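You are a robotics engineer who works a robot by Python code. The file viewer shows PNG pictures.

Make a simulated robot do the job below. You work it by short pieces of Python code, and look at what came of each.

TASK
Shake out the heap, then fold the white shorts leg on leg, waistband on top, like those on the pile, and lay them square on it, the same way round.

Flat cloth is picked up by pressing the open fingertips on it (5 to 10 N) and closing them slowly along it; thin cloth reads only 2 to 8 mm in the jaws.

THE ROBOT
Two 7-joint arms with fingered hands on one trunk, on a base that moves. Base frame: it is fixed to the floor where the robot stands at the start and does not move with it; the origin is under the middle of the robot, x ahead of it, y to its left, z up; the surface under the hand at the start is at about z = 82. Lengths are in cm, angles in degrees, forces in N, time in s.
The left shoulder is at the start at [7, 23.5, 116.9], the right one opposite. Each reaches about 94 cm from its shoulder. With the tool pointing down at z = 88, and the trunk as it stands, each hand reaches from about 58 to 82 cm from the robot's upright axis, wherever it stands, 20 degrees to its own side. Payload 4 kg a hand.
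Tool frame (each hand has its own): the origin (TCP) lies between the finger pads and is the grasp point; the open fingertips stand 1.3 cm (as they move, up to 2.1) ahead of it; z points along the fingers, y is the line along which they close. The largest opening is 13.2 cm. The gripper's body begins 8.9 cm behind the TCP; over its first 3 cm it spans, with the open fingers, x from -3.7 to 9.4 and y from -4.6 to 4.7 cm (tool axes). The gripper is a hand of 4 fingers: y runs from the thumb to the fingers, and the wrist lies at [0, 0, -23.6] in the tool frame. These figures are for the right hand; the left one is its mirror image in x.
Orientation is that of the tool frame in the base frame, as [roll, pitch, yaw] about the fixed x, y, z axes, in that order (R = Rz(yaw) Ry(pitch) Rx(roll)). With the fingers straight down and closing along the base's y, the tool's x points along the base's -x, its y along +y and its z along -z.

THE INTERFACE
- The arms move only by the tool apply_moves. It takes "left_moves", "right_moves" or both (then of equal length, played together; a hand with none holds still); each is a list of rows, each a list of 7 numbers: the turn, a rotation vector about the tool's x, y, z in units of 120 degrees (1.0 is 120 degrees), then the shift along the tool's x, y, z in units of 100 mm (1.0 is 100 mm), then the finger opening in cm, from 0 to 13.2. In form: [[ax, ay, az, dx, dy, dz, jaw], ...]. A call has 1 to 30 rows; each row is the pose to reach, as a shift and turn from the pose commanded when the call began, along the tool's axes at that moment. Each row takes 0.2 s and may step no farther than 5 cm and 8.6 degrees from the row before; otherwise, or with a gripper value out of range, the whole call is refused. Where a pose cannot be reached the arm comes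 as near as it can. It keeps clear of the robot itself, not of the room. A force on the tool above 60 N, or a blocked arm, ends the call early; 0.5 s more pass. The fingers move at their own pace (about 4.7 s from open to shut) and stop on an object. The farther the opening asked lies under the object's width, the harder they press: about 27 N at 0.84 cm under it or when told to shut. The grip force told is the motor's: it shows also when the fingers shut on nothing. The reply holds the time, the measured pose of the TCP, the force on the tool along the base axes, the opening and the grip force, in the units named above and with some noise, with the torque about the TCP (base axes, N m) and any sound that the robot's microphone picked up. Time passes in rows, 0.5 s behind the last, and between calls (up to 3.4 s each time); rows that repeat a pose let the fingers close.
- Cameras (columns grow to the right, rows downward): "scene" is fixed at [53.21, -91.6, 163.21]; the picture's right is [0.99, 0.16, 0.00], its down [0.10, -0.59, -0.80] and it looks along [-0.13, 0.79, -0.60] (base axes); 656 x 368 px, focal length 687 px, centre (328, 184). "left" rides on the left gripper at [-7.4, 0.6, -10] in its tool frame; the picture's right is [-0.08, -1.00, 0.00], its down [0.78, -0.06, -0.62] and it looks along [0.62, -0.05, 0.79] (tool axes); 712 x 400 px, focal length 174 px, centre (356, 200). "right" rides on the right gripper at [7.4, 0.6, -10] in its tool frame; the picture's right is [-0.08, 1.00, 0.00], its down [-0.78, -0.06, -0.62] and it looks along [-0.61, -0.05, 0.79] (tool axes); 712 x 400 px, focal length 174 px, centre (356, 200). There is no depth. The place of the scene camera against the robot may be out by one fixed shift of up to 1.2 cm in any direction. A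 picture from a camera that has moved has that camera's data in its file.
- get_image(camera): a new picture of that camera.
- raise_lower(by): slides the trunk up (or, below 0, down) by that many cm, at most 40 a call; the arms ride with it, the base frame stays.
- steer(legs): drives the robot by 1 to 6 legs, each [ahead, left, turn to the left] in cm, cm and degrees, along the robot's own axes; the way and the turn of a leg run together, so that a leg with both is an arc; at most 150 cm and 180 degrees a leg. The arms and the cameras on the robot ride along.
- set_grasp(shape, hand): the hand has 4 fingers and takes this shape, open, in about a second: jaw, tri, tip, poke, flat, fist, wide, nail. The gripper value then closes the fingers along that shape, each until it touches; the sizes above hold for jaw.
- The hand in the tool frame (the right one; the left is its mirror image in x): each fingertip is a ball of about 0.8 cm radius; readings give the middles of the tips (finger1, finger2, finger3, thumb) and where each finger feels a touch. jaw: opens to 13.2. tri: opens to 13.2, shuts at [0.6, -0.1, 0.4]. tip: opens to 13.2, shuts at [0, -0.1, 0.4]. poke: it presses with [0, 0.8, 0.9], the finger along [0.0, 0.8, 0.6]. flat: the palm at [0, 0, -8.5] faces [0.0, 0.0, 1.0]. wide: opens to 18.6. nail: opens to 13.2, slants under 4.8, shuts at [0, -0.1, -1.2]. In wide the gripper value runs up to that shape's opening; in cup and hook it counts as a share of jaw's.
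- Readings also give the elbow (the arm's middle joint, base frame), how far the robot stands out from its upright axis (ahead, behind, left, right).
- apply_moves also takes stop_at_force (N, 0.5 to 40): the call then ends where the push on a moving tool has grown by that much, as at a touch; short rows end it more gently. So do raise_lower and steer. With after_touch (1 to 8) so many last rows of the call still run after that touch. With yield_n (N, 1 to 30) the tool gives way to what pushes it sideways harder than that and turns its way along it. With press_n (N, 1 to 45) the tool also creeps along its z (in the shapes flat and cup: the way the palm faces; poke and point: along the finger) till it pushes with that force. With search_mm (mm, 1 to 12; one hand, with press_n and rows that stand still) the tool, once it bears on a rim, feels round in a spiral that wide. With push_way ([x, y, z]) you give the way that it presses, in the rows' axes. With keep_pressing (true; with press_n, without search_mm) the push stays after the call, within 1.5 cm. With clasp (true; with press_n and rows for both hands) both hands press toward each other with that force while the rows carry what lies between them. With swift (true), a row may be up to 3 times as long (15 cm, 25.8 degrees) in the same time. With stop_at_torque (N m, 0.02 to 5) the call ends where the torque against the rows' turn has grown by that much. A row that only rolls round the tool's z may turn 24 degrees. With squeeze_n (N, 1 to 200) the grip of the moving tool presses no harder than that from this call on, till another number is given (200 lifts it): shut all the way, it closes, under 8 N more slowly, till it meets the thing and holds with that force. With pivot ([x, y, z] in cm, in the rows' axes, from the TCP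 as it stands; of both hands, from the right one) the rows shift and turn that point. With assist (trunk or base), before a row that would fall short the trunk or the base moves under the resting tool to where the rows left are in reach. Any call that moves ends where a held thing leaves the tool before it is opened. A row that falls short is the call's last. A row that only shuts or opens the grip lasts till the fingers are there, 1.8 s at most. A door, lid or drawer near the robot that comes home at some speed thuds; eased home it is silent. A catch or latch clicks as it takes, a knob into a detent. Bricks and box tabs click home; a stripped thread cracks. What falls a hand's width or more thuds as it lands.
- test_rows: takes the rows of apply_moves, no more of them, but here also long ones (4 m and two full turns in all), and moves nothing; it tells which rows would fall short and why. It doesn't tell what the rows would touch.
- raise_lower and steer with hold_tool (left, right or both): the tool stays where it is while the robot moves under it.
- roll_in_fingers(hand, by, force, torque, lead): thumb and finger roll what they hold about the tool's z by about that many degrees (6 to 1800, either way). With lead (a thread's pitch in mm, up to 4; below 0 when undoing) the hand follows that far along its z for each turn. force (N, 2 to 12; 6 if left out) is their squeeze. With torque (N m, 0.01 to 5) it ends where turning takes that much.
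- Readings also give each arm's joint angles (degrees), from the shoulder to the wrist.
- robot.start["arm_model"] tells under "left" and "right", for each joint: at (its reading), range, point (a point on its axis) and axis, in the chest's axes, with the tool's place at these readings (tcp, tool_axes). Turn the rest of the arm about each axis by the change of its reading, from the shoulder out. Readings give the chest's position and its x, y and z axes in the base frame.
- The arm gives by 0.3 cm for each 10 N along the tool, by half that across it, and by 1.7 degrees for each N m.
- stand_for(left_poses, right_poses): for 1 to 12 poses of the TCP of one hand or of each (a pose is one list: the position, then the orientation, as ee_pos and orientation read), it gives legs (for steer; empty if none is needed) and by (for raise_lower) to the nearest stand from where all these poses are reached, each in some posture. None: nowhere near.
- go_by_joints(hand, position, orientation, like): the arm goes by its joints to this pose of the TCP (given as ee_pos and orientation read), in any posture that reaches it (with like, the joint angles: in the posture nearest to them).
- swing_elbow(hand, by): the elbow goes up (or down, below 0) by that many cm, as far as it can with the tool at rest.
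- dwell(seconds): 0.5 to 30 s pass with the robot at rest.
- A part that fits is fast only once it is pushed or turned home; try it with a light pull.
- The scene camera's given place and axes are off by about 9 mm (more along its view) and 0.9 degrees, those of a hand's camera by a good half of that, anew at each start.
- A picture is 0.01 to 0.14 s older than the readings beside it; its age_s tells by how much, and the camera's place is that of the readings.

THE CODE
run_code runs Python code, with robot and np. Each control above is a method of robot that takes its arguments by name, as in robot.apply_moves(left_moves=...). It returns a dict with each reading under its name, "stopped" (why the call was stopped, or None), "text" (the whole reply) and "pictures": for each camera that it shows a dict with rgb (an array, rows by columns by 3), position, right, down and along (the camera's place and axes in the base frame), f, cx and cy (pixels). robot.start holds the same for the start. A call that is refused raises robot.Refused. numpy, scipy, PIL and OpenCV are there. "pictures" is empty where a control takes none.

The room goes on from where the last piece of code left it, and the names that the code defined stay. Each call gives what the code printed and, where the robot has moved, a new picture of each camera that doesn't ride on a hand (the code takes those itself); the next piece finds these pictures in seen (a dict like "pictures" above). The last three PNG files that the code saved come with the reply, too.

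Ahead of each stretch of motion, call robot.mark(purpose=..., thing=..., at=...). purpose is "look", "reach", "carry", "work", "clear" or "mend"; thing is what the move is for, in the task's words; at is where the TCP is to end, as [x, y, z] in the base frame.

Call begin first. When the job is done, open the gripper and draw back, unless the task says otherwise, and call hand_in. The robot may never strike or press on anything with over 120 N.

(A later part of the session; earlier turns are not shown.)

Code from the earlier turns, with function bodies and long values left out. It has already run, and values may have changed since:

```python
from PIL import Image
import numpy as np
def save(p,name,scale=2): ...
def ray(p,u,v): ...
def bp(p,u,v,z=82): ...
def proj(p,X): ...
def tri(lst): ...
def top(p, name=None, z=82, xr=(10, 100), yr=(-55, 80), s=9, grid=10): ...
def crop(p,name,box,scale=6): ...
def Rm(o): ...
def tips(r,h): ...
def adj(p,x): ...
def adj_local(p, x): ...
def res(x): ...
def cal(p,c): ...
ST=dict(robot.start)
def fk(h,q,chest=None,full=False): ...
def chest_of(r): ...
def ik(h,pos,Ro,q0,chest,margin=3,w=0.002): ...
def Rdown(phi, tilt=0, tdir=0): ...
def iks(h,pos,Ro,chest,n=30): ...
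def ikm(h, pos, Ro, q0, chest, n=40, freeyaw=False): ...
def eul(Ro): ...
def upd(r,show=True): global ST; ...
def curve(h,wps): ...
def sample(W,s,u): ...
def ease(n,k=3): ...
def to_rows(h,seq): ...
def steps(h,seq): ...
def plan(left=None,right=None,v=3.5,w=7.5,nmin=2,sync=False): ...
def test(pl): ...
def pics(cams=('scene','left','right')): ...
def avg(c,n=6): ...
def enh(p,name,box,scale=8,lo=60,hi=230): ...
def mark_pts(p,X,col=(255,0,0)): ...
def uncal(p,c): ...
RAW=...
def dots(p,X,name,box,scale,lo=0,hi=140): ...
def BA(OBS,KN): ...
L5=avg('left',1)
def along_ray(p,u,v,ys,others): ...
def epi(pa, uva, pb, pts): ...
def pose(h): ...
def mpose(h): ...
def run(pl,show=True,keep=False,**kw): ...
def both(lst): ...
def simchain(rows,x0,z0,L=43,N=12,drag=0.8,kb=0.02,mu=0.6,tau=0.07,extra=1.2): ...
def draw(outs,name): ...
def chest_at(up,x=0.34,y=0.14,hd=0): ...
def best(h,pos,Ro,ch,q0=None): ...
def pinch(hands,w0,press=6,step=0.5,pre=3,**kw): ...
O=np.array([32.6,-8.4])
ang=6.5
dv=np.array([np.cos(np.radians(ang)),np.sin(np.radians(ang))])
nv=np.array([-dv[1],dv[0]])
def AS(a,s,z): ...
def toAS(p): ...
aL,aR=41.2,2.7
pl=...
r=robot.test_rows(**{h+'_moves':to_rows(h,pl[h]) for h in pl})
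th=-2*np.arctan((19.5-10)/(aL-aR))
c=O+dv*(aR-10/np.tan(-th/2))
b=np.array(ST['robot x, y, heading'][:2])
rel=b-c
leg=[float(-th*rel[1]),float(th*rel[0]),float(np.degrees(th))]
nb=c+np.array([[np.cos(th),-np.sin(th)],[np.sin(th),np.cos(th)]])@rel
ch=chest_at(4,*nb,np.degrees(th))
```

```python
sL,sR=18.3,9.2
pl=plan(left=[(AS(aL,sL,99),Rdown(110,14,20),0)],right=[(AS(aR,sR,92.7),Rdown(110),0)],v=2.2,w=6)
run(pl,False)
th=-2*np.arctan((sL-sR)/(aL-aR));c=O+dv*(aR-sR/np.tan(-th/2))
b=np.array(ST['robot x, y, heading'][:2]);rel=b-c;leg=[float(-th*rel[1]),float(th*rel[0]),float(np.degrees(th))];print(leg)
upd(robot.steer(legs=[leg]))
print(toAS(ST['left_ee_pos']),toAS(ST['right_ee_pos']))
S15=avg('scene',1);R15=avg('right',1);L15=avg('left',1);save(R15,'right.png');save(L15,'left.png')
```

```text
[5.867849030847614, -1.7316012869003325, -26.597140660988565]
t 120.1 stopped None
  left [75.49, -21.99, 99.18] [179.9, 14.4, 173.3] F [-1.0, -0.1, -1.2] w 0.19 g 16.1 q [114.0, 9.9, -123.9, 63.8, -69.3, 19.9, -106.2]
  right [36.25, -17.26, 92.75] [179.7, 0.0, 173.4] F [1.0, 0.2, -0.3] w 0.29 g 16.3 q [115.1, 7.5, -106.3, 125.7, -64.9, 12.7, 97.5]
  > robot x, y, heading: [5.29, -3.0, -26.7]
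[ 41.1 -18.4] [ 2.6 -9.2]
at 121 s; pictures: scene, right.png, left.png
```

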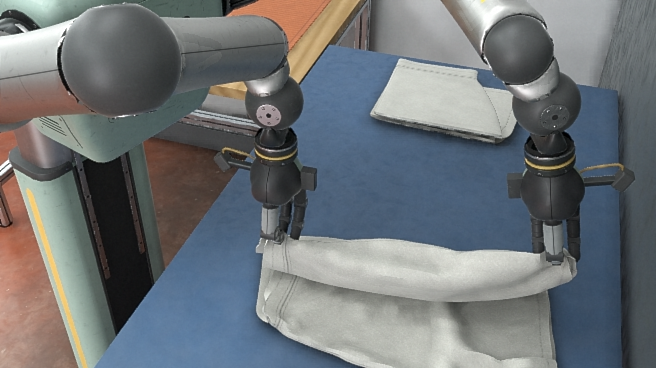

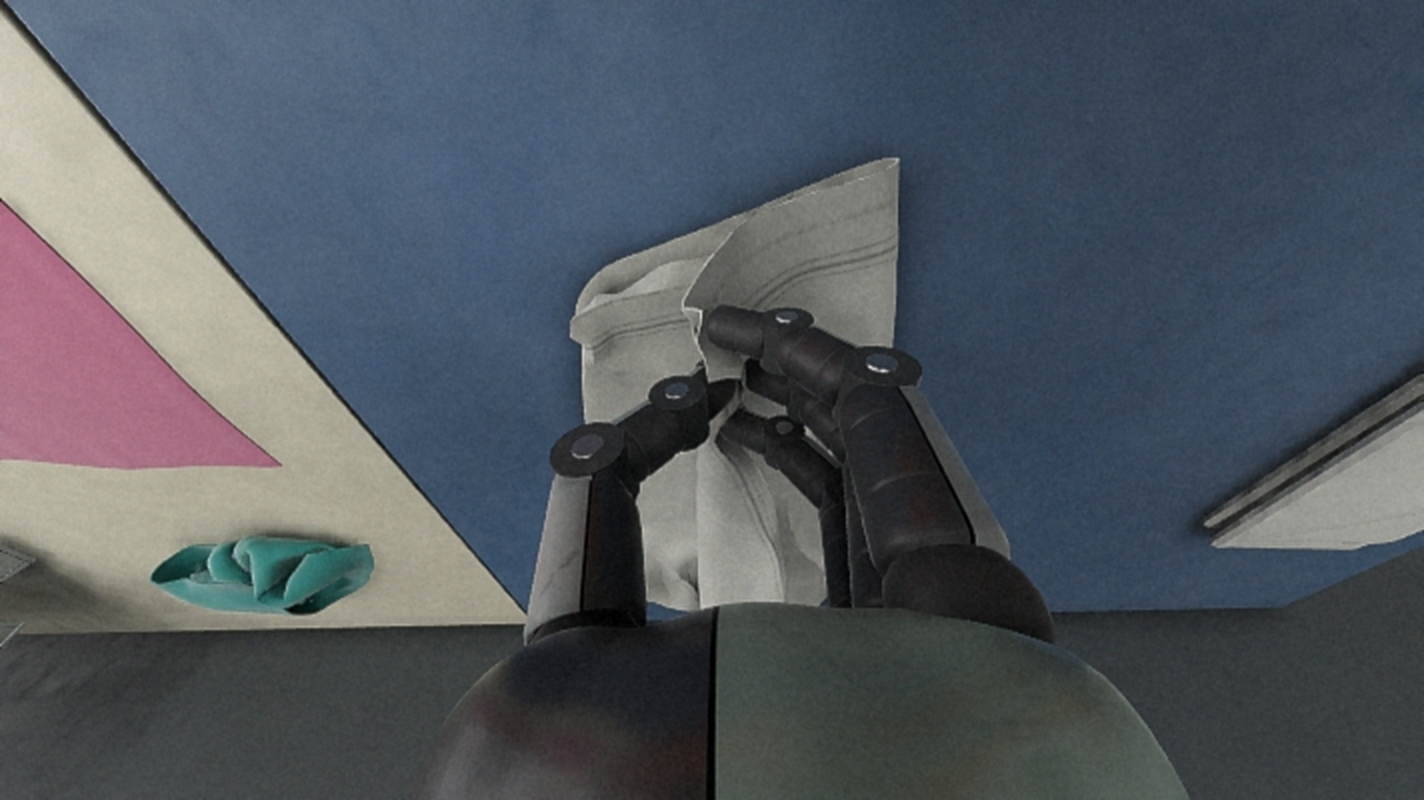

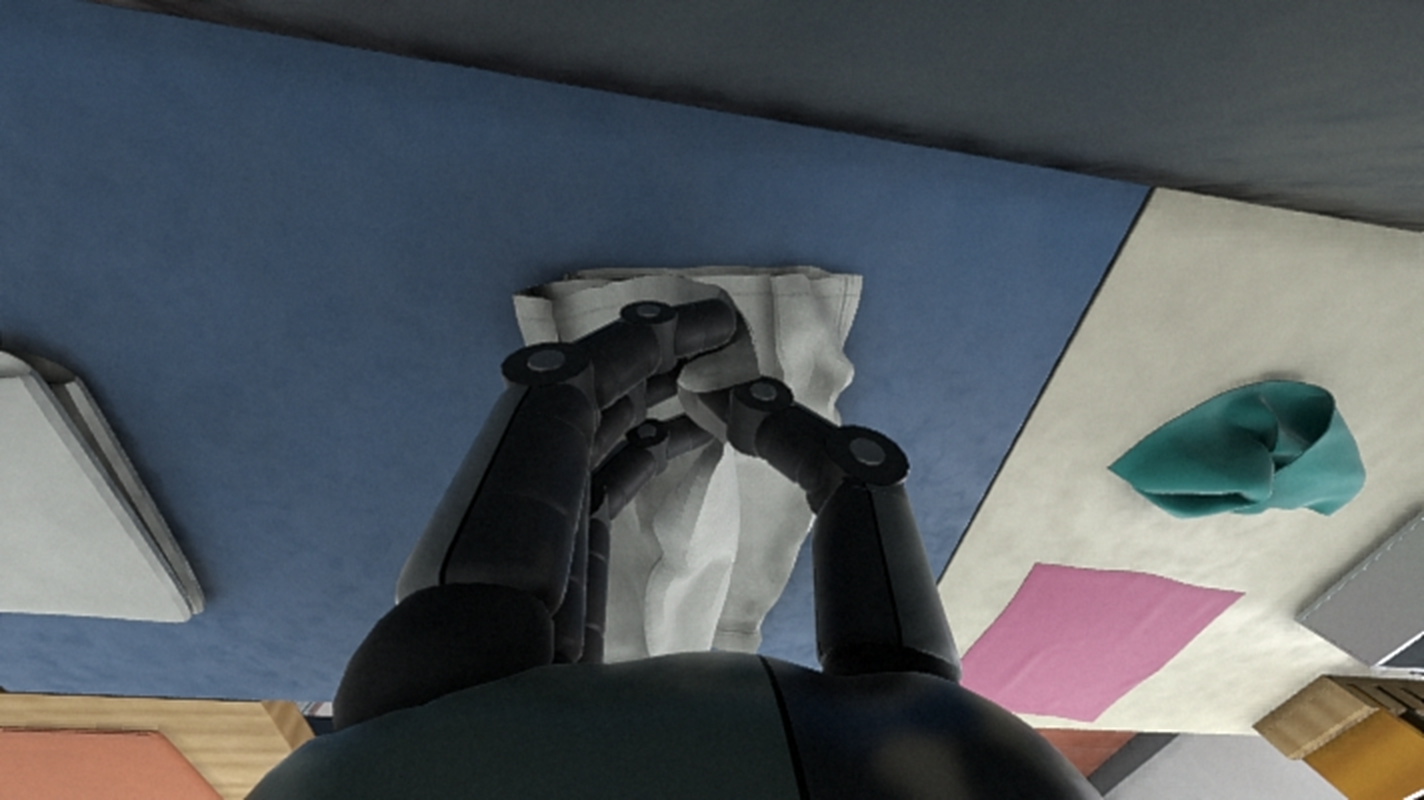

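```python
pl=plan(left=[(AS(aL,-24,92),Rdown(90,16,0),0),(AS(aL,-26.6,86.2),Rdown(96,20,5),0)],right=[(AS(aR,-13.3,89.5),Rdown(92,22,96),0),(AS(aR,-15.4,86),Rdown(96,40,96),0)],v=2.0,w=6,sync=True)
r=robot.test_rows(**{h+'_moves':to_rows(h,pl[h]) for h in pl});print(len(pl['right']),r['text'][:300])
if 'every row is in reach' in r['text']:
    run(pl)
    S15=avg('scene',1);R15=avg('right',1);L15=avg('left',1);save(R15,'right.png');save(L15,'left.png');top(S15,'c.png',z=83.2,xr=(20,85),yr=(-38,30),s=14,grid=5)
```

```text
12 every row is in reach
left fingertips at the last pose, as now bent (base frame): [[78.8, -29.9, 86.7], [76.7, -29.0, 85.5], [74.5, -30.2, 85.1], [76.7, -30.7, 86.0]]
right fingertips at the last pose, as now bent (base frame): [[34.8, -23.5, 85.9], [36.9, -22.1, 86.3], [39.3, -22.9, 86.0], [37.1, -
t 124.1 stopped None
  left [76.63, -30.28, 86.1] [-180.0, 20.3, -174.2] F [-1.1, 0.0, -0.7] w 0.19 g 16.1 q [93.2, -13.0, -134.5, 28.6, -64.0, 20.1, -97.1]
  right [37.09, -23.5, 86.01] [140.0, 0.3, -173.9] F [0.3, -0.2, 0.2] w 0.0 g 16.2 q [95.8, 41.1, -117.0, 115.4, -40.3, 24.5, 43.8]
  > left joints allow a turn about the tool's z of: [80.0, -280.0]
  > right joints allow a turn about the tool's z of: [130.0, -220.0]
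  > robot x, y, heading: [5.29, -3.01, -26.7]
at 124 s; pictures: scene, right.png, left.png, c.png
```

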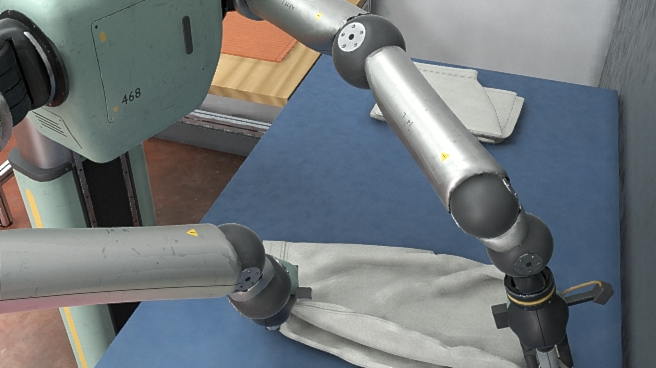

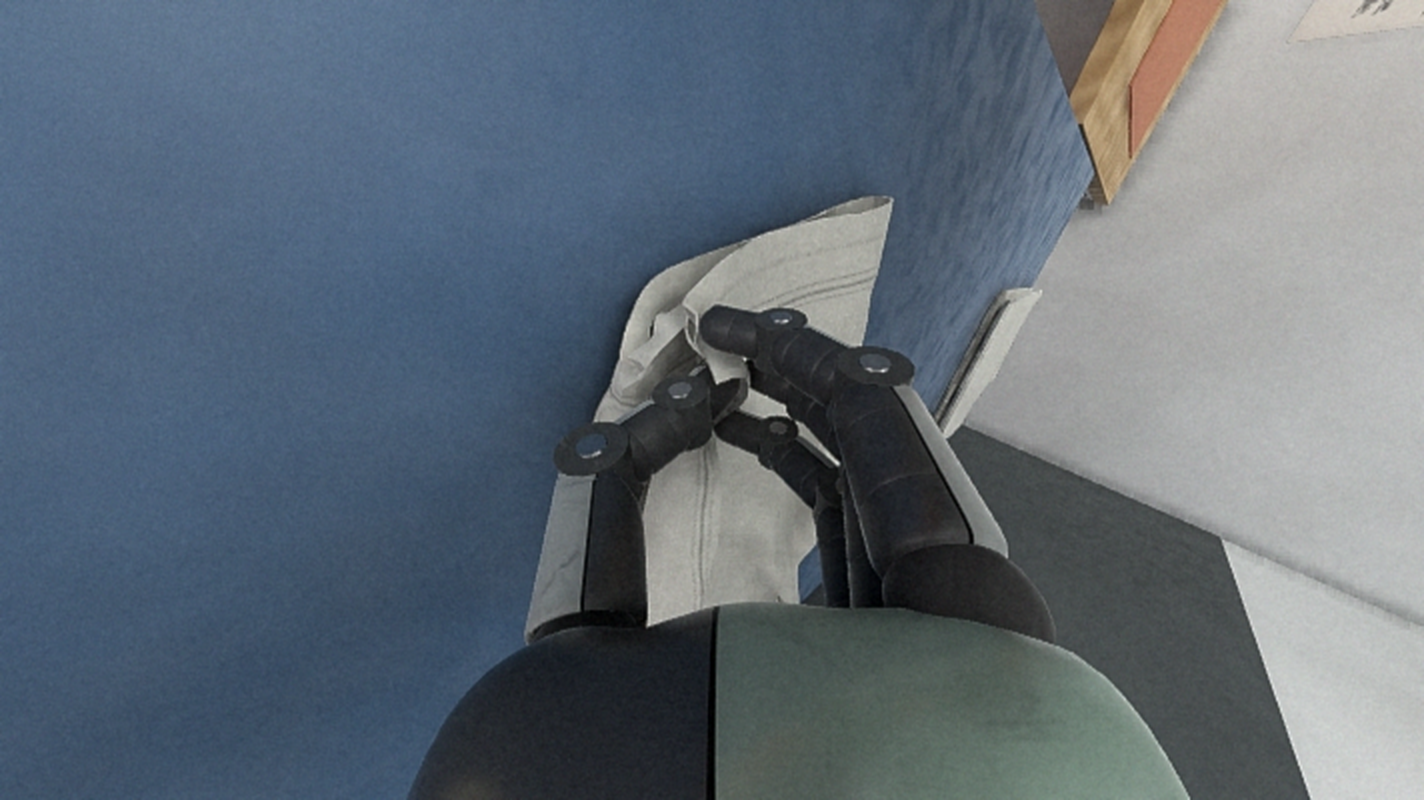

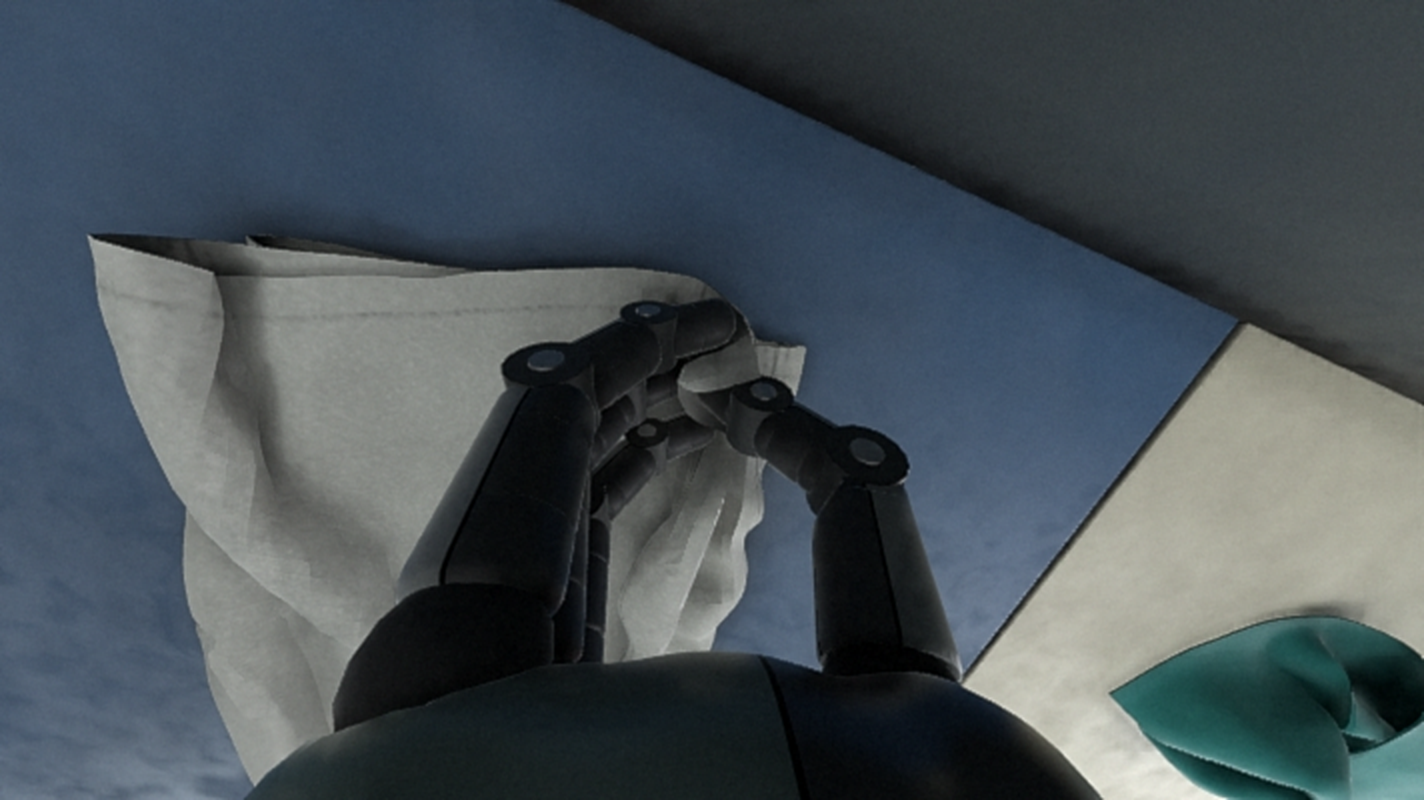

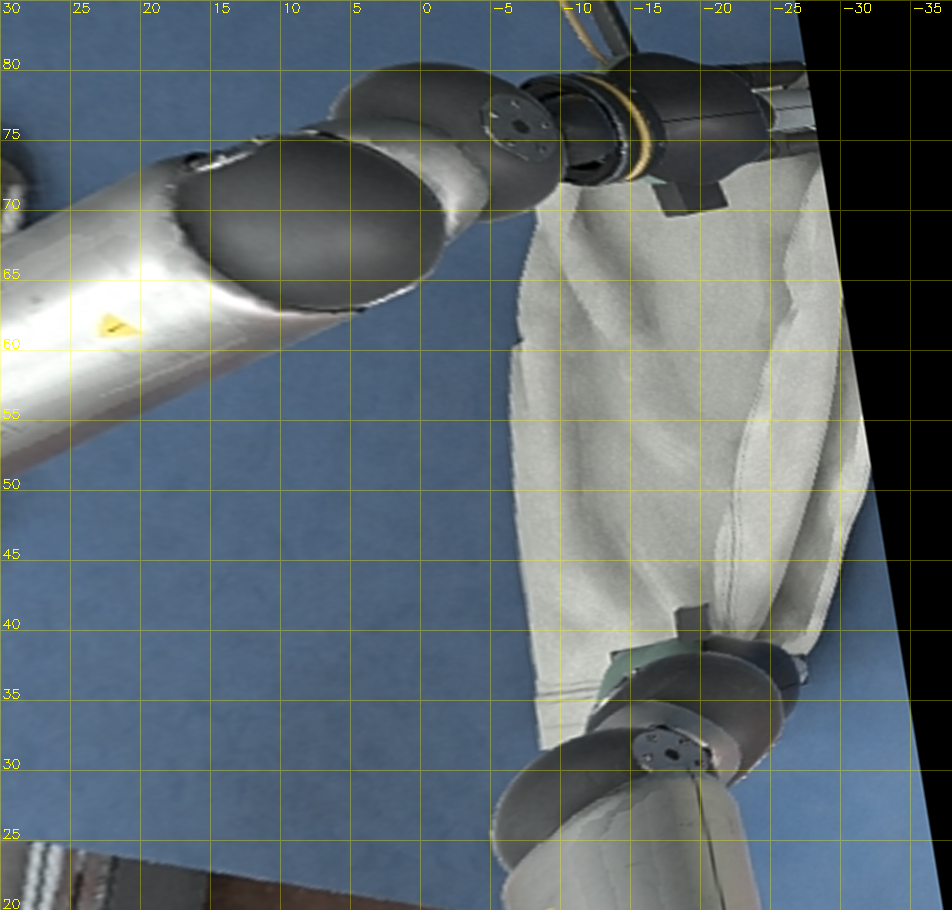

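```python
robot.mark(purpose='clear',thing='side seam of the white shorts',at=[float(a) for a in AS(aL-3,-30,92)])
RL=Rdown(96,20,5);RR=Rdown(96,40,96)
seqL=[(AS(aL,-26.6,86.1),RL,2.6),(AS(aL-0.5,-27.8,86.1),RL,2.6),(AS(aL-1,-29.2,86.2),RL,2.6),(AS(aL-1.5,-30.5,86.8),RL,2.6),(AS(aL-2.5,-31,88.5),RL,3),(AS(aL-4,-30.5,91),RL,3.5),(AS(aL-6,-29,94),RL,3.7)]
seqR=[(AS(aR,-15.4,86),RR,2.6),(AS(aR,-16.5,85.7),Rdown(96,34,96),2.6),(AS(aR,-17.8,85.5),Rdown(96,27,96),2.6),(AS(aR,-19.2,85.8),Rdown(96,20,96),2.6),(AS(aR,-20,87.5),Rdown(96,13,96),3),(AS(aR,-20,90.5),Rdown(96,6,96),3.5),(AS(aR,-19,93.5),Rdown(96),3.7)]
pl={'left':seqL,'right':seqR}
r=robot.test_rows(**{h+'_moves':to_rows(h,pl[h]) for h in pl});print(len(pl['right']),r['text'][:30])
if 'every row is in reach' in r['text']:
    run(pl)
    S15=avg('scene',1);R15=avg('right',1);L15=avg('left',1);save(R15,'right.png');top(L15,'left.png',z=83.2,xr=(25,88),yr=(-42,5),s=15,grid=5);top(S15,'c.png',z=83.2,xr=(20,85),yr=(-38,30),s=14,grid=5)
```

```text
7 left hand would fall short: ro
at 124 s; pictures: scene
```

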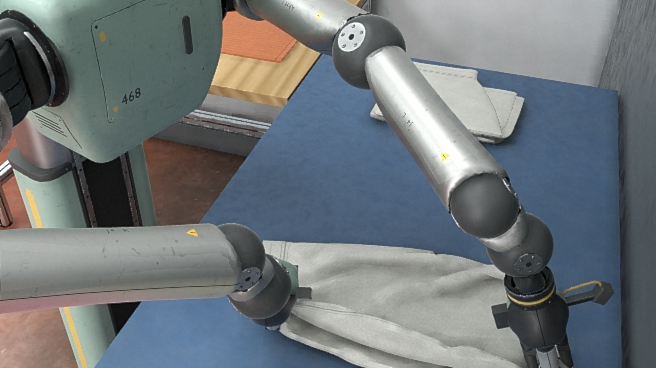

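```python
seqL=[(AS(aL,-26.6,86.1),RL,2.6),(AS(aL-0.5,-27.8,86.0),Rdown(96,20,-5),2.6),(AS(aL-1,-29.2,85.9),Rdown(96,21,-15),2.6),(AS(aL-1.5,-30.5,86.4),Rdown(96,22,-24),2.6),(AS(aL-2.5,-31,88.5),Rdown(96,22,-28),3),(AS(aL-4,-30.5,91),Rdown(96,20,-28),3.5),(AS(aL-6,-29,94),Rdown(96,16,-28),3.7)]
pl={'left':seqL,'right':seqR}
r=robot.test_rows(**{h+'_moves':to_rows(h,pl[h]) for h in pl});print(len(pl['right']),r['text'][:300])
if 'every row is in reach' in r['text']:
    run(pl)
    S15=avg('scene',1);R15=avg('right',1);L15=avg('left',1);save(R15,'right.png');top(L15,'left.png',z=83.2,xr=(25,88),yr=(-42,5),s=15,grid=5);top(S15,'c.png',z=83.2,xr=(20,85),yr=(-38,30),s=14,grid=5)
```

```text
7 every row is in reach
left fingertips at the last pose, as now bent (base frame): [[73.1, -32.8, 94.4], [70.9, -32.0, 93.3], [68.7, -33.2, 93.3], [70.9, -33.6, 94.0]]
right fingertips at the last pose, as now bent (base frame): [[35.2, -27.3, 93.3], [37.3, -25.6, 92.7], [39.8, -26.7, 93.2], [37.5, -
t 126.5 stopped None
  left [70.77, -33.09, 94.14] [-170.4, 13.1, -172.6] F [-0.7, 0.1, -0.6] w 3.65 g 0.0 q [104.9, 0.3, -116.8, 55.6, -65.8, 13.9, -88.3]
  right [37.45, -26.94, 93.43] [-179.9, -0.3, -174.1] F [0.4, 0.0, 0.3] w 3.71 g 0.0 q [117.3, 21.2, -112.3, 125.9, -66.0, 13.9, 70.2]
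  > left joints allow a turn about the tool's z of: [100.0, -280.0]
  > right joints allow a turn about the tool's z of: [100.0, -250.0]
  > robot x, y, heading: [5.29, -3.01, -26.7]
at 127 s; pictures: scene, right.png, left.png, c.png
```

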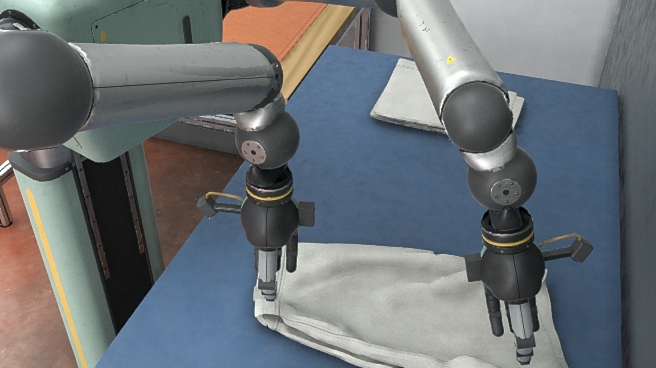

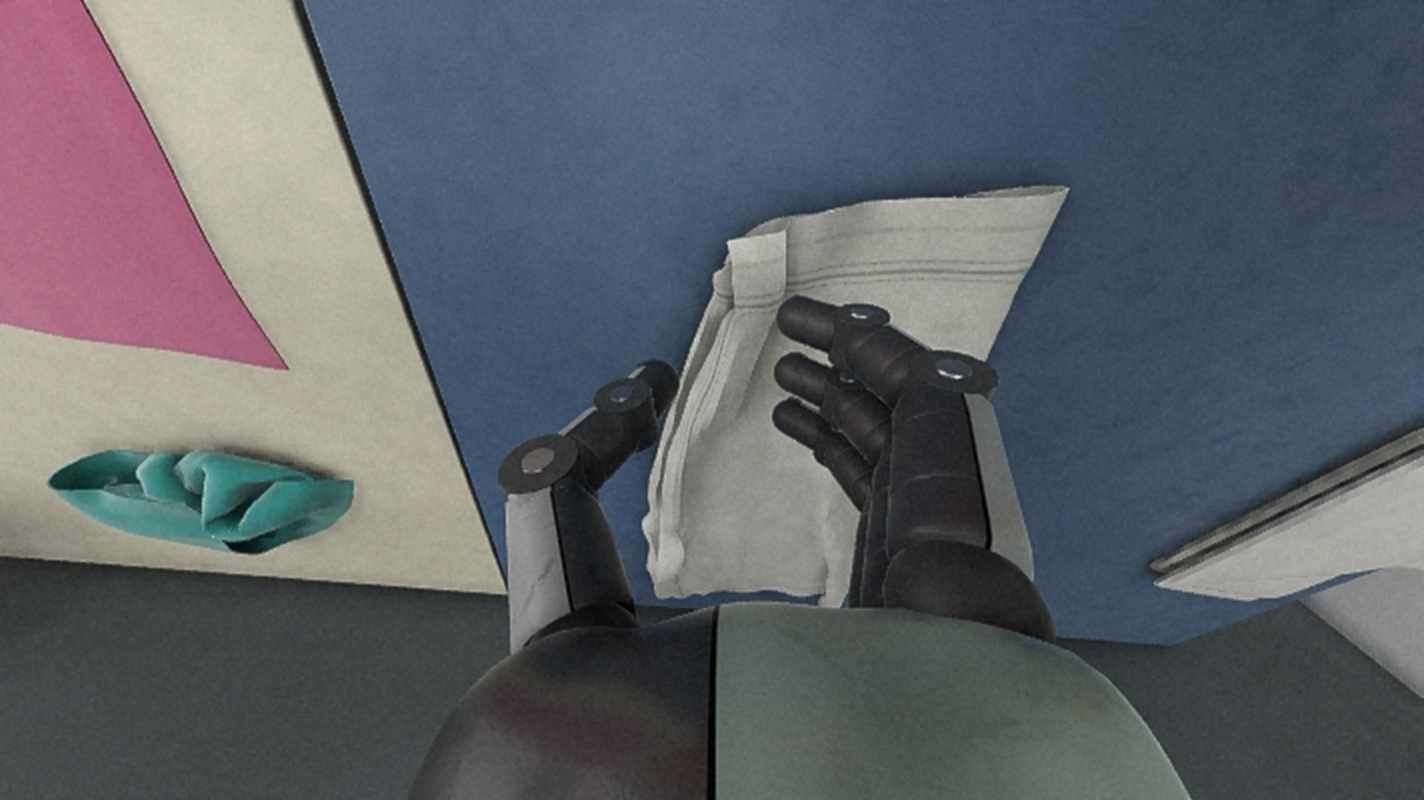

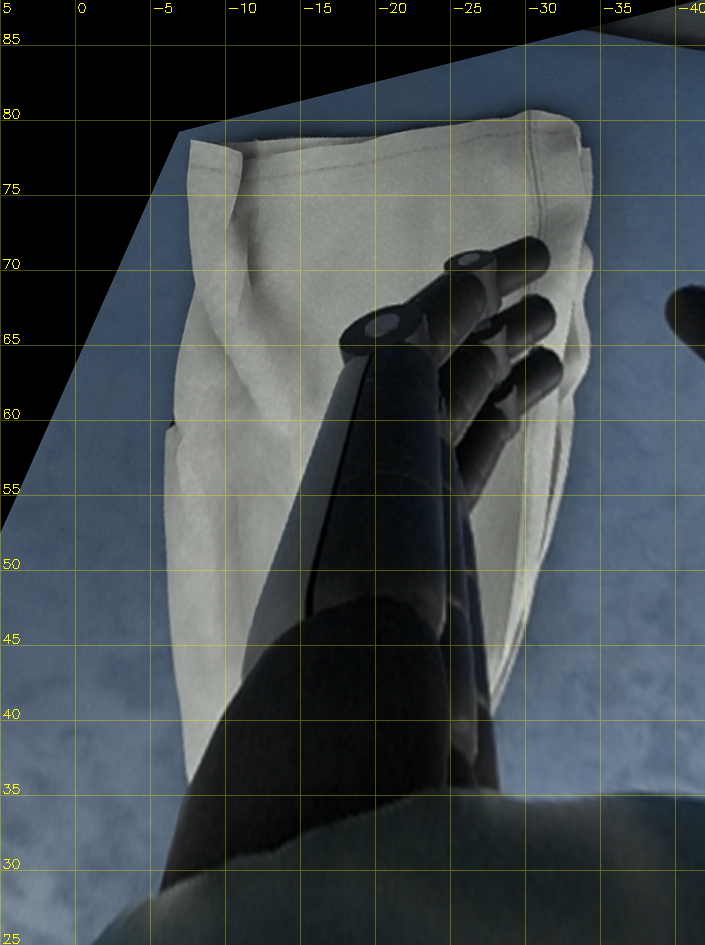

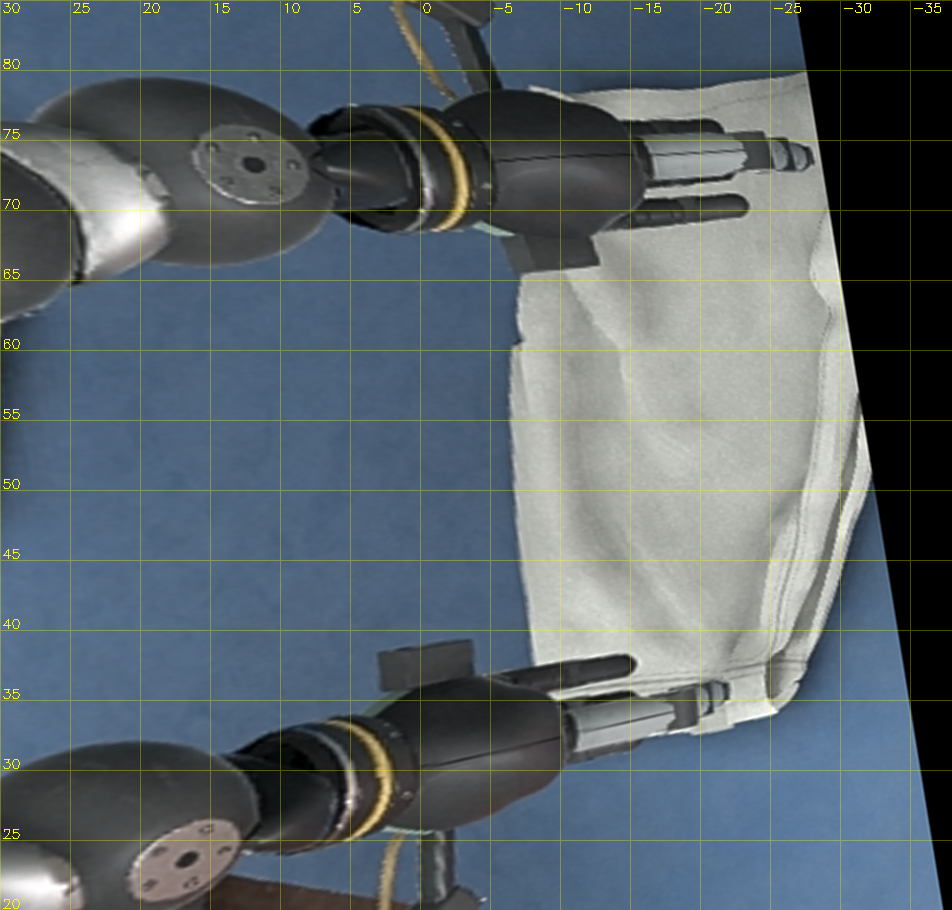

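```python
Sp=cal(RAW['S'][1],'scene')
S16=avg('scene',4)
top(S16,'a.png',z=84.6,xr=(40,85),yr=(22,68),s=20,grid=5)
top(cal(RAW['R2'][1],'right'),'b.png',z=84.6,xr=(40,85),yr=(22,68),s=20,grid=5)
top(L5,'c.png',z=84.6,xr=(40,85),yr=(22,68),s=20,grid=5)
for up in [4,10]:
  for nm,h,pos,Ro,b in [('Lp','left',[33.5,-11,83.3],Rdown(186),(-8,-5,-3)),('Rp','right',[35.5,-24,83.3],Rdown(186),(-8,-5,-3)),
     ('Ld','left',[24,-12,86],Rdown(186),(-8,-5,-3)),('Rd','right',[26,-25,86],Rdown(186,10,96),(-8,-5,-3)),
     ('Le','left',[73,-6.5,86],Rdown(186),(6,-3.5,-3)),('Re','right',[75,-20,86],Rdown(186,10,96),(6,-3.5,-3))]:
    ch=chest_at(up,*b);q,e,m=best(h,pos,Ro,ch);print(up,nm,q.round(0),round(e,1),round(m),fk(h,q,ch,True)[2][3].round(0))
```

```text
4 Lp [ 104.    0. -118.  104.  -60.    8.   21.] 0.0 23 [ 34.  14. 128.]
4 Rp [ 108.   32. -127.  117.  -59.    2.  -18.] 0.0 20 [ 26. -47. 129.]
4 Ld [ 107.   -3. -111.  118.  -63.    5.   38.] 0.0 20 [ 33.  12. 130.]
4 Rd [ 104.   54. -116.  137.  -64.   -2.  -19.] 0.0 7 [ 19. -56. 125.]
4 Le [  95.  -15. -136.   32.  -65.   43.  -26.] 0.0 8 [ 46.   7. 122.]
4 Re [  96.    5. -128.   38.  -63.   41.  -57.] 0.0 19 [ 46. -29. 123.]
10 Lp [  97.   -1. -122.   99.  -57.    3.   18.] 0.0 22 [ 34.  13. 130.]
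10 Rp [  99.   31. -127.  112.  -57.   -4.  -22.] 0.0 20 [ 28. -46. 130.]
10 Ld [  97.   -4. -115.  113.  -64.   -3.   34.] 0.0 19 [ 34.  11. 130.]
10 Rd [  98.   51. -124.  132.  -56.   -9.  -24.] 0.0 12 [ 20. -55. 129.]
10 Le [  89.  -18. -143.   27.  -58.   45.  -22.] 0.0 4 [ 46.   6. 124.]
10 Re [  88.    1. -130.   29.  -60.   41.  -60.] 0.0 17 [ 46. -27. 124.]
at 127 s; pictures: a.png, b.png, c.png
```

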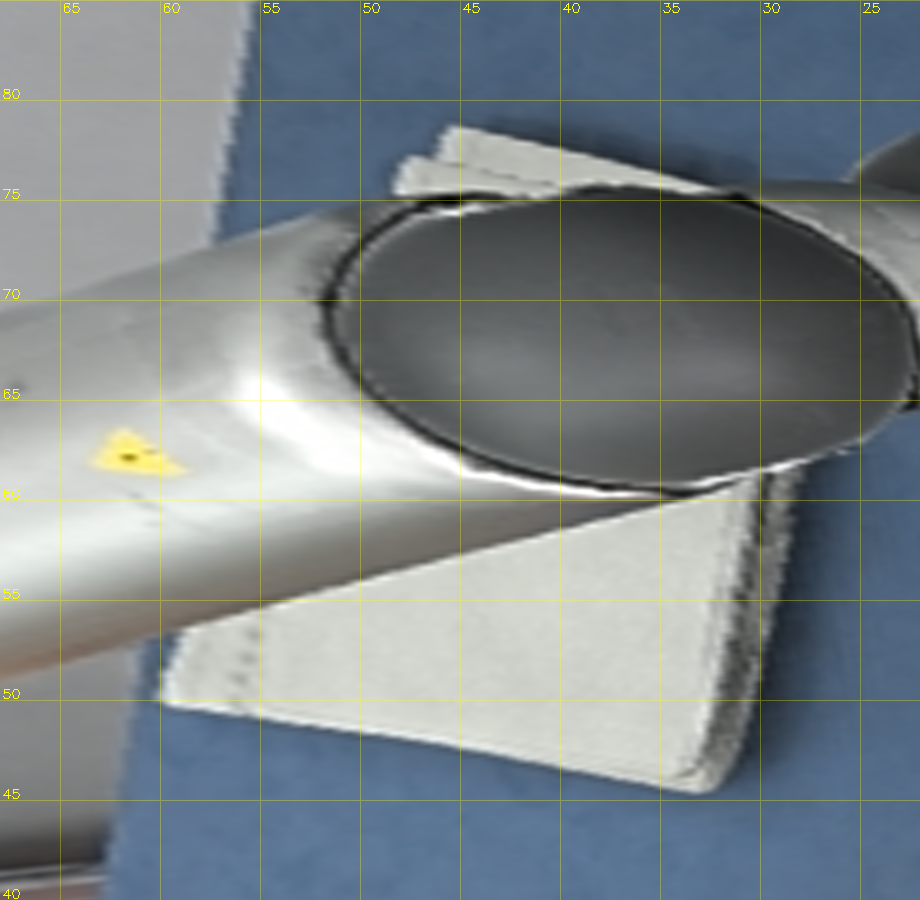

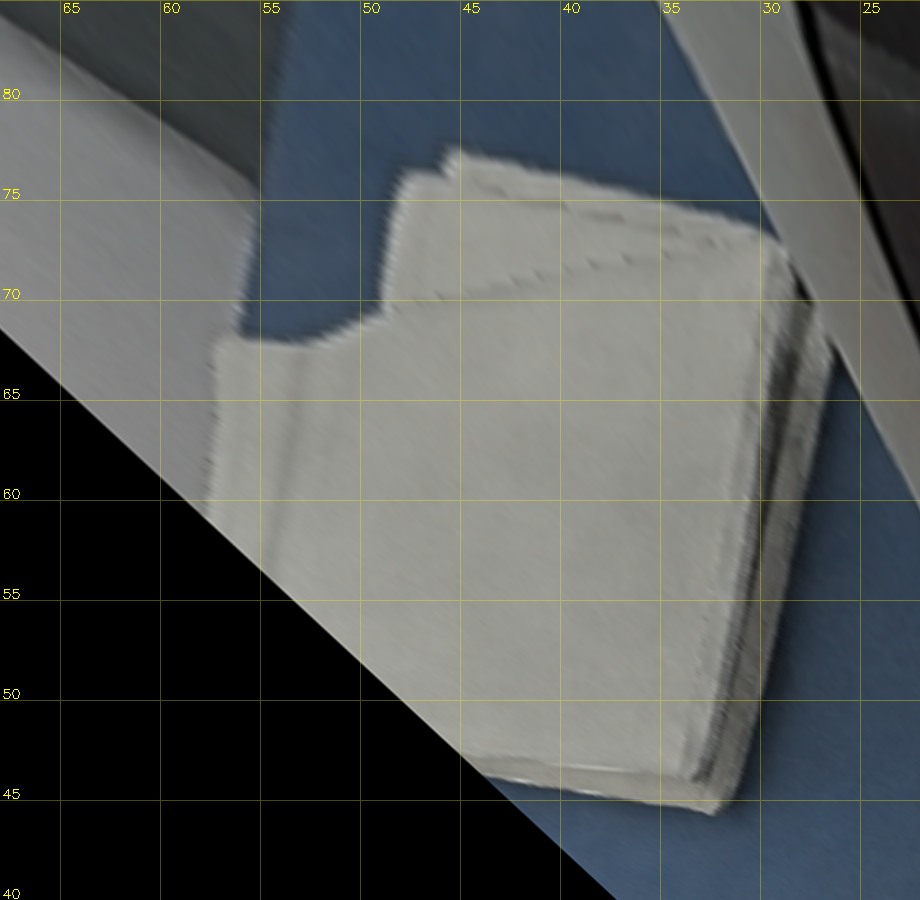

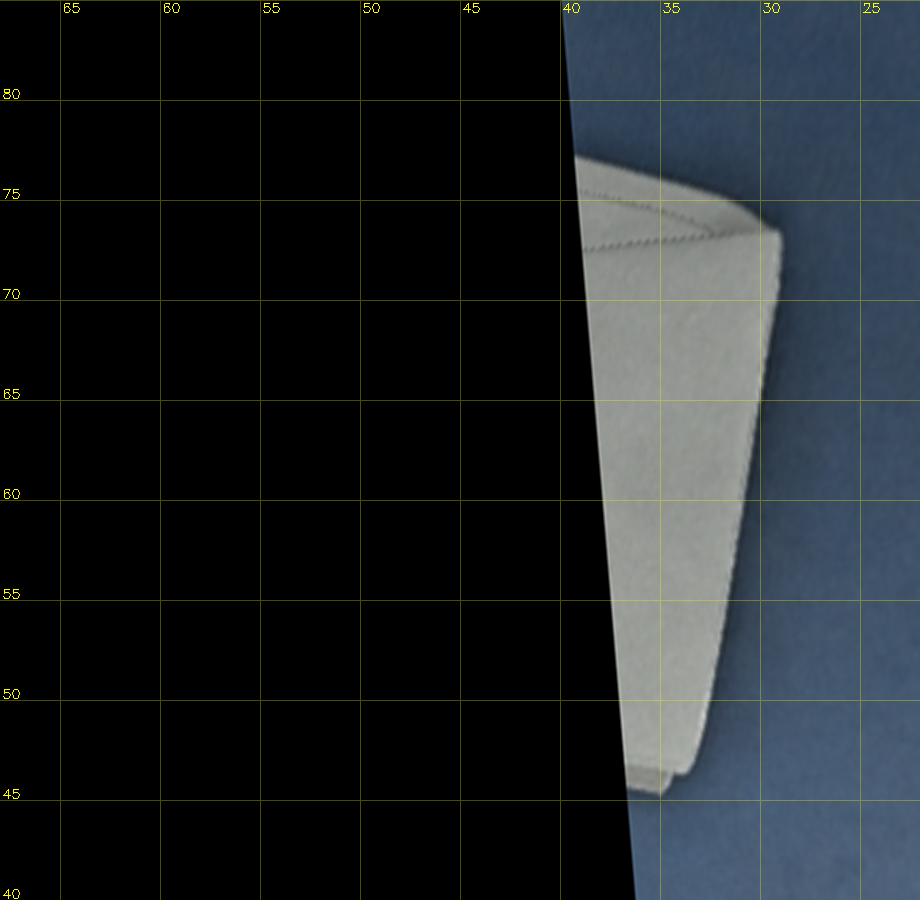

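```python
def leg_to(x,y,hd):
    x0,y0,h0=ST['robot x, y, heading'];th=np.radians(hd-h0);m=np.radians(h0)+th/2
    d=np.array([x-x0,y-y0]);k=1 if abs(th)<1e-6 else (th/2)/np.sin(th/2)
    return [float(k*(d[0]*np.cos(m)+d[1]*np.sin(m))),float(k*(-d[0]*np.sin(m)+d[1]*np.cos(m))),float(hd-h0)]
robot.mark(purpose='reach',thing='waistband of the white shorts',at=[33.5,-11,83.5])
lg=leg_to(-8,-5,-5);print(lg)
upd(robot.steer(legs=[lg]))
pl=plan(left=[([34,-8.5,94],Rdown(186,6,-84),4.7)],right=[([35,-26.5,94],Rdown(186,4,96),4.7)],v=4,w=8)
test(pl)
S16=avg('scene',3);top(S16,'a.png',z=83.2,xr=(20,85),yr=(-38,10),s=14,grid=5)
```

```text
[-12.314675481685425, -5.577377577251897, 21.7]
t 128.5 stopped None
  left [64.08, -8.81, 94.2] [-170.6, 13.0, -151.0] F [-0.4, -0.5, -0.4] w 3.65 g 0.0 q [104.8, -0.1, -117.0, 54.9, -66.0, 14.4, -88.7]
  right [30.78, -15.35, 93.46] [-179.9, -0.3, -152.5] F [0.3, -0.3, 0.2] w 3.71 g 0.1 q [117.3, 21.2, -112.2, 125.9, -65.9, 13.9, 70.2]
  > robot x, y, heading: [-7.62, -5.03, -5.0]
12 rows: every row is in reach
left fingertips at the last pose, as now bent (base frame): [[31.3, -6.5, 93.2], [31.6, -8.8, 93.4], [31.8, -11.1, 93.7], [36.9, -8.2, 93.5]]
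right fingertips at the last pose, as now bent (base frame): [[32.6, -29.1, 93.3], [32.4, -26.8, 93.5], [32.1, -24.5, 93.6], [37.9, -26.2, 93.6]]
at 129 s; pictures: scene, a.png
```

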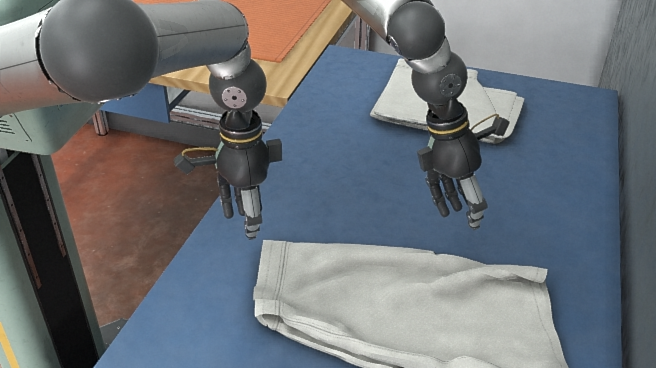

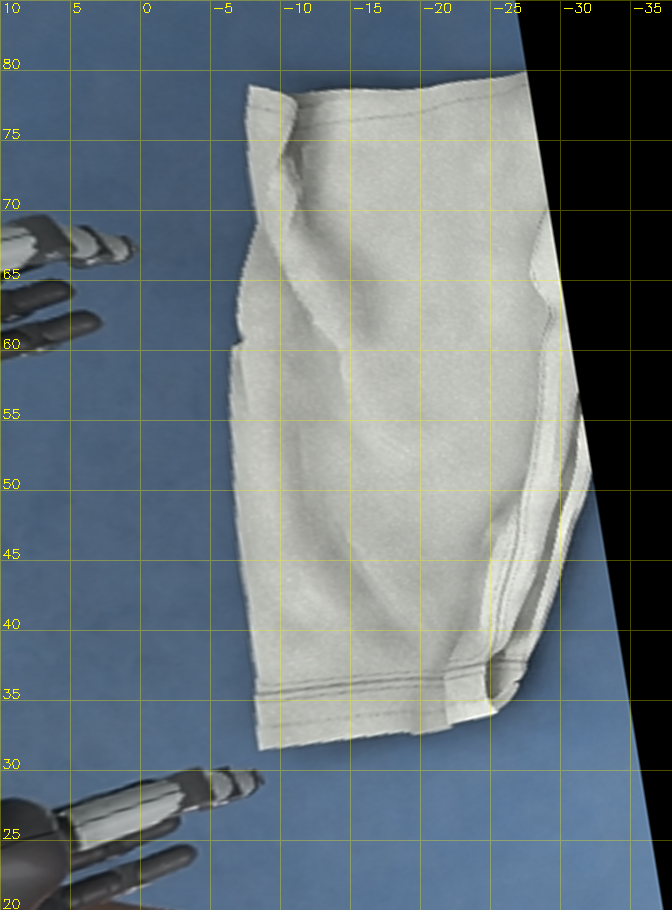

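```python
pl=plan(left=[([32.5,-7.5,92],Rdown(187,4,-83),4.7)],right=[([34.3,-23.5,92],Rdown(187),4.7)],v=4,w=8)
r=robot.test_rows(**{h+'_moves':to_rows(h,pl[h]) for h in pl});print(len(pl['right']),r['text'][:300])
if 'every row is in reach' in r['text']:
    run(pl)
    R16=avg('right',3);L16=avg('left',3);save(R16,'right.png')
    a=top(R16,None,z=83.0,xr=(26,46),yr=(-32,-2),s=30,grid=2);b=top(L16,None,z=83.0,xr=(26,46),yr=(-32,-2),s=30,grid=2)
    Image.fromarray(np.vstack([a,b])).save('b.png')
```

```text
12 every row is in reach
left fingertips at the last pose, as now bent (base frame): [[29.8, -5.6, 91.2], [30.1, -7.9, 91.4], [30.3, -10.1, 91.6], [35.4, -7.2, 91.5]]
right fingertips at the last pose, as now bent (base frame): [[32.0, -26.1, 91.5], [31.7, -23.8, 91.5], [31.4, -21.6, 91.5], [37.2, -23.
t 132.0 stopped None
  left [32.62, -7.54, 91.89] [-180.0, -4.2, -83.1] F [0.2, -0.5, 0.4] w 4.64 g 0.0 q [106.5, 17.1, -103.5, 119.3, -71.0, 7.7, 24.0]
  right [34.38, -23.48, 91.96] [-179.8, 0.2, -83.3] F [0.3, 0.0, 0.0] w 4.59 g 0.1 q [121.5, 30.8, -124.5, 123.6, -61.1, 12.8, -13.7]
  > left joints allow a turn about the tool's z of: [200.0, -150.0]
  > right joints allow a turn about the tool's z of: [190.0, -160.0]
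  > robot x, y, heading: [-7.62, -5.03, -5.0]
at 132 s; pictures: scene, right.png, b.png
```

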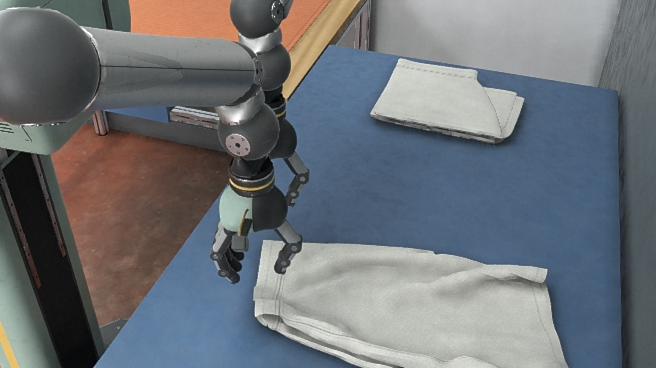

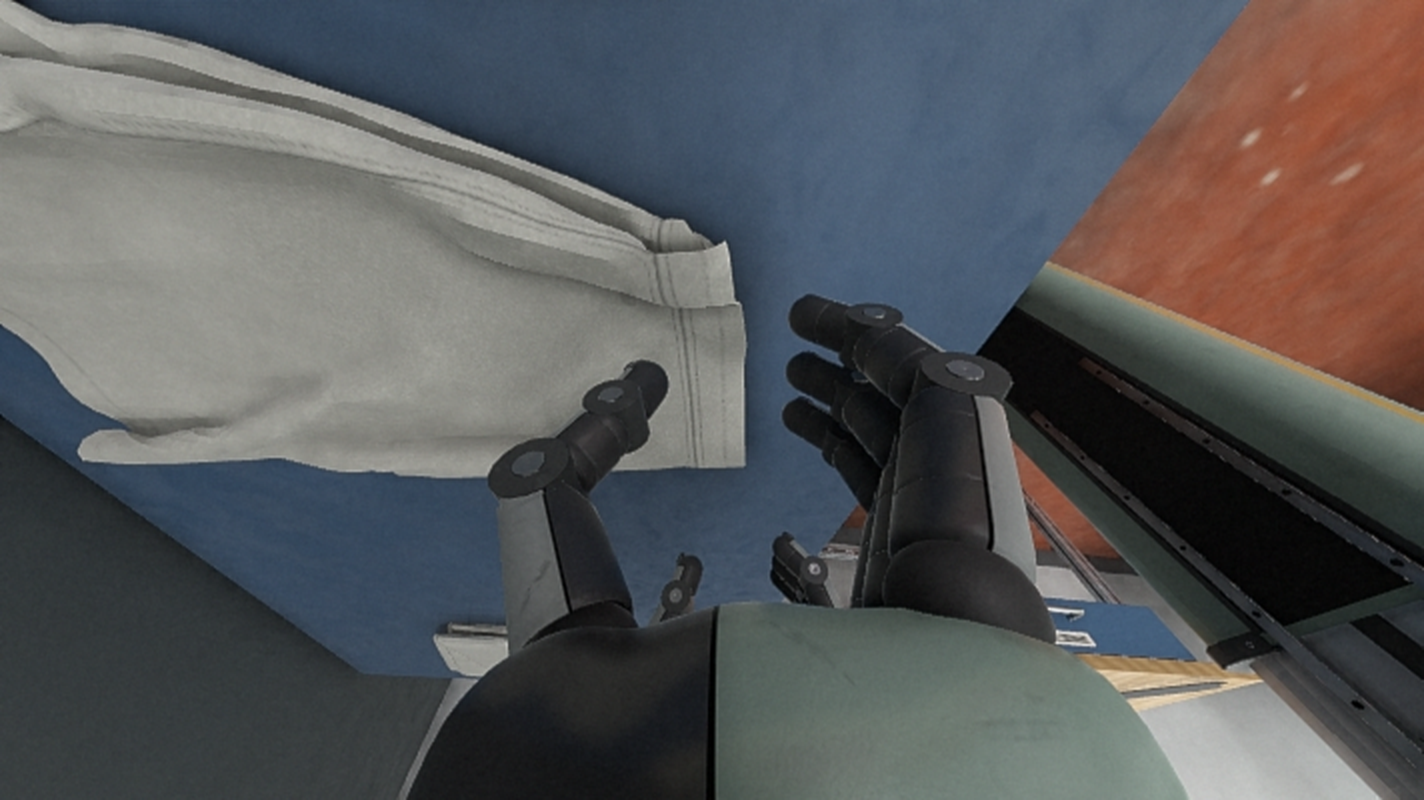

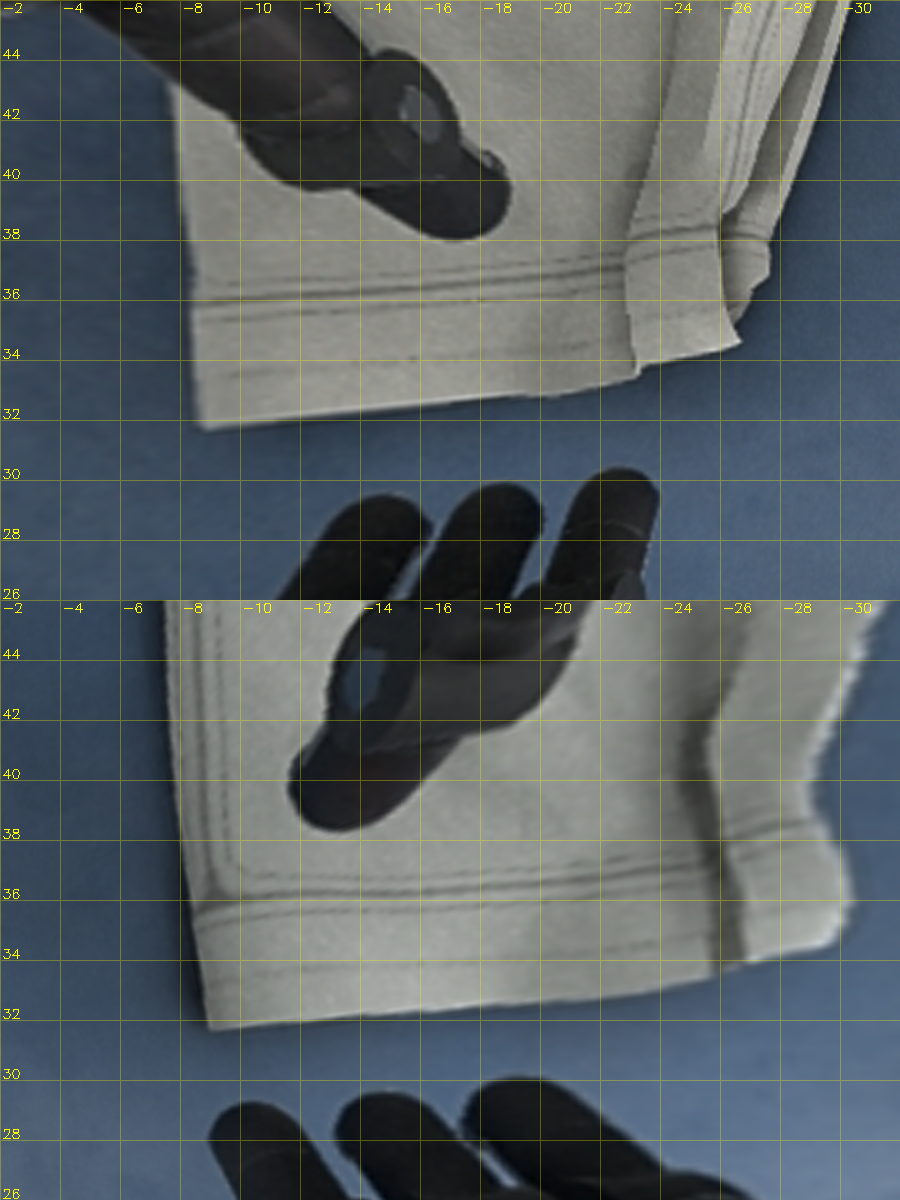

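```python
for tl,tr in [(0,0),(3,3),(0,10)]:
    pl=plan(left=[([33.8,-10.1,84.2],Rdown(187,tl,-83),4.7)],right=[([35.5,-23.3,84.2],Rdown(187,tr,97),4.7)],v=2.2)
    print(tl,tr);test(pl)
Sx=avg('scene',2);enh(Sx,'a.png',(190,20,330,300),4,0,230)
```

```text
0 0
6 rows: every row is in reach
left fingertips at the last pose, as now bent (base frame): [[30.5, -8.1, 83.7], [30.7, -10.4, 83.7], [31.0, -12.7, 83.7], [37.1, -9.6, 83.8]]
right fingertips at the last pose, as now bent (base frame): [[32.7, -26.0, 83.7], [32.4, -23.8, 83.7], [32.1, -21.5, 83.7], [38.8, -22.9, 83.8]]
3 3
6 rows: every row is in reach
left fingertips at the last pose, as now bent (base frame): [[30.5, -8.2, 83.6], [30.7, -10.4, 83.7], [31.0, -12.7, 83.8], [37.1, -9.7, 83.8]]
right fingertips at the last pose, as now bent (base frame): [[32.7, -26.0, 83.6], [32.4, -23.7, 83.7], [32.1, -21.5, 83.8], [38.8, -22.9, 83.8]]
0 10
6 rows: every row is in reach
left fingertips at the last pose, as now bent (base frame): [[30.5, -8.1, 83.7], [30.7, -10.4, 83.7], [31.0, -12.7, 83.7], [37.1, -9.6, 83.8]]
right fingertips at the last pose, as now bent (base frame): [[32.7, -25.9, 83.3], [32.4, -23.7, 83.7], [32.1, -21.4, 84.1], [38.7, -22.9, 83.8]]
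at 132 s; pictures: scene, a.png
```

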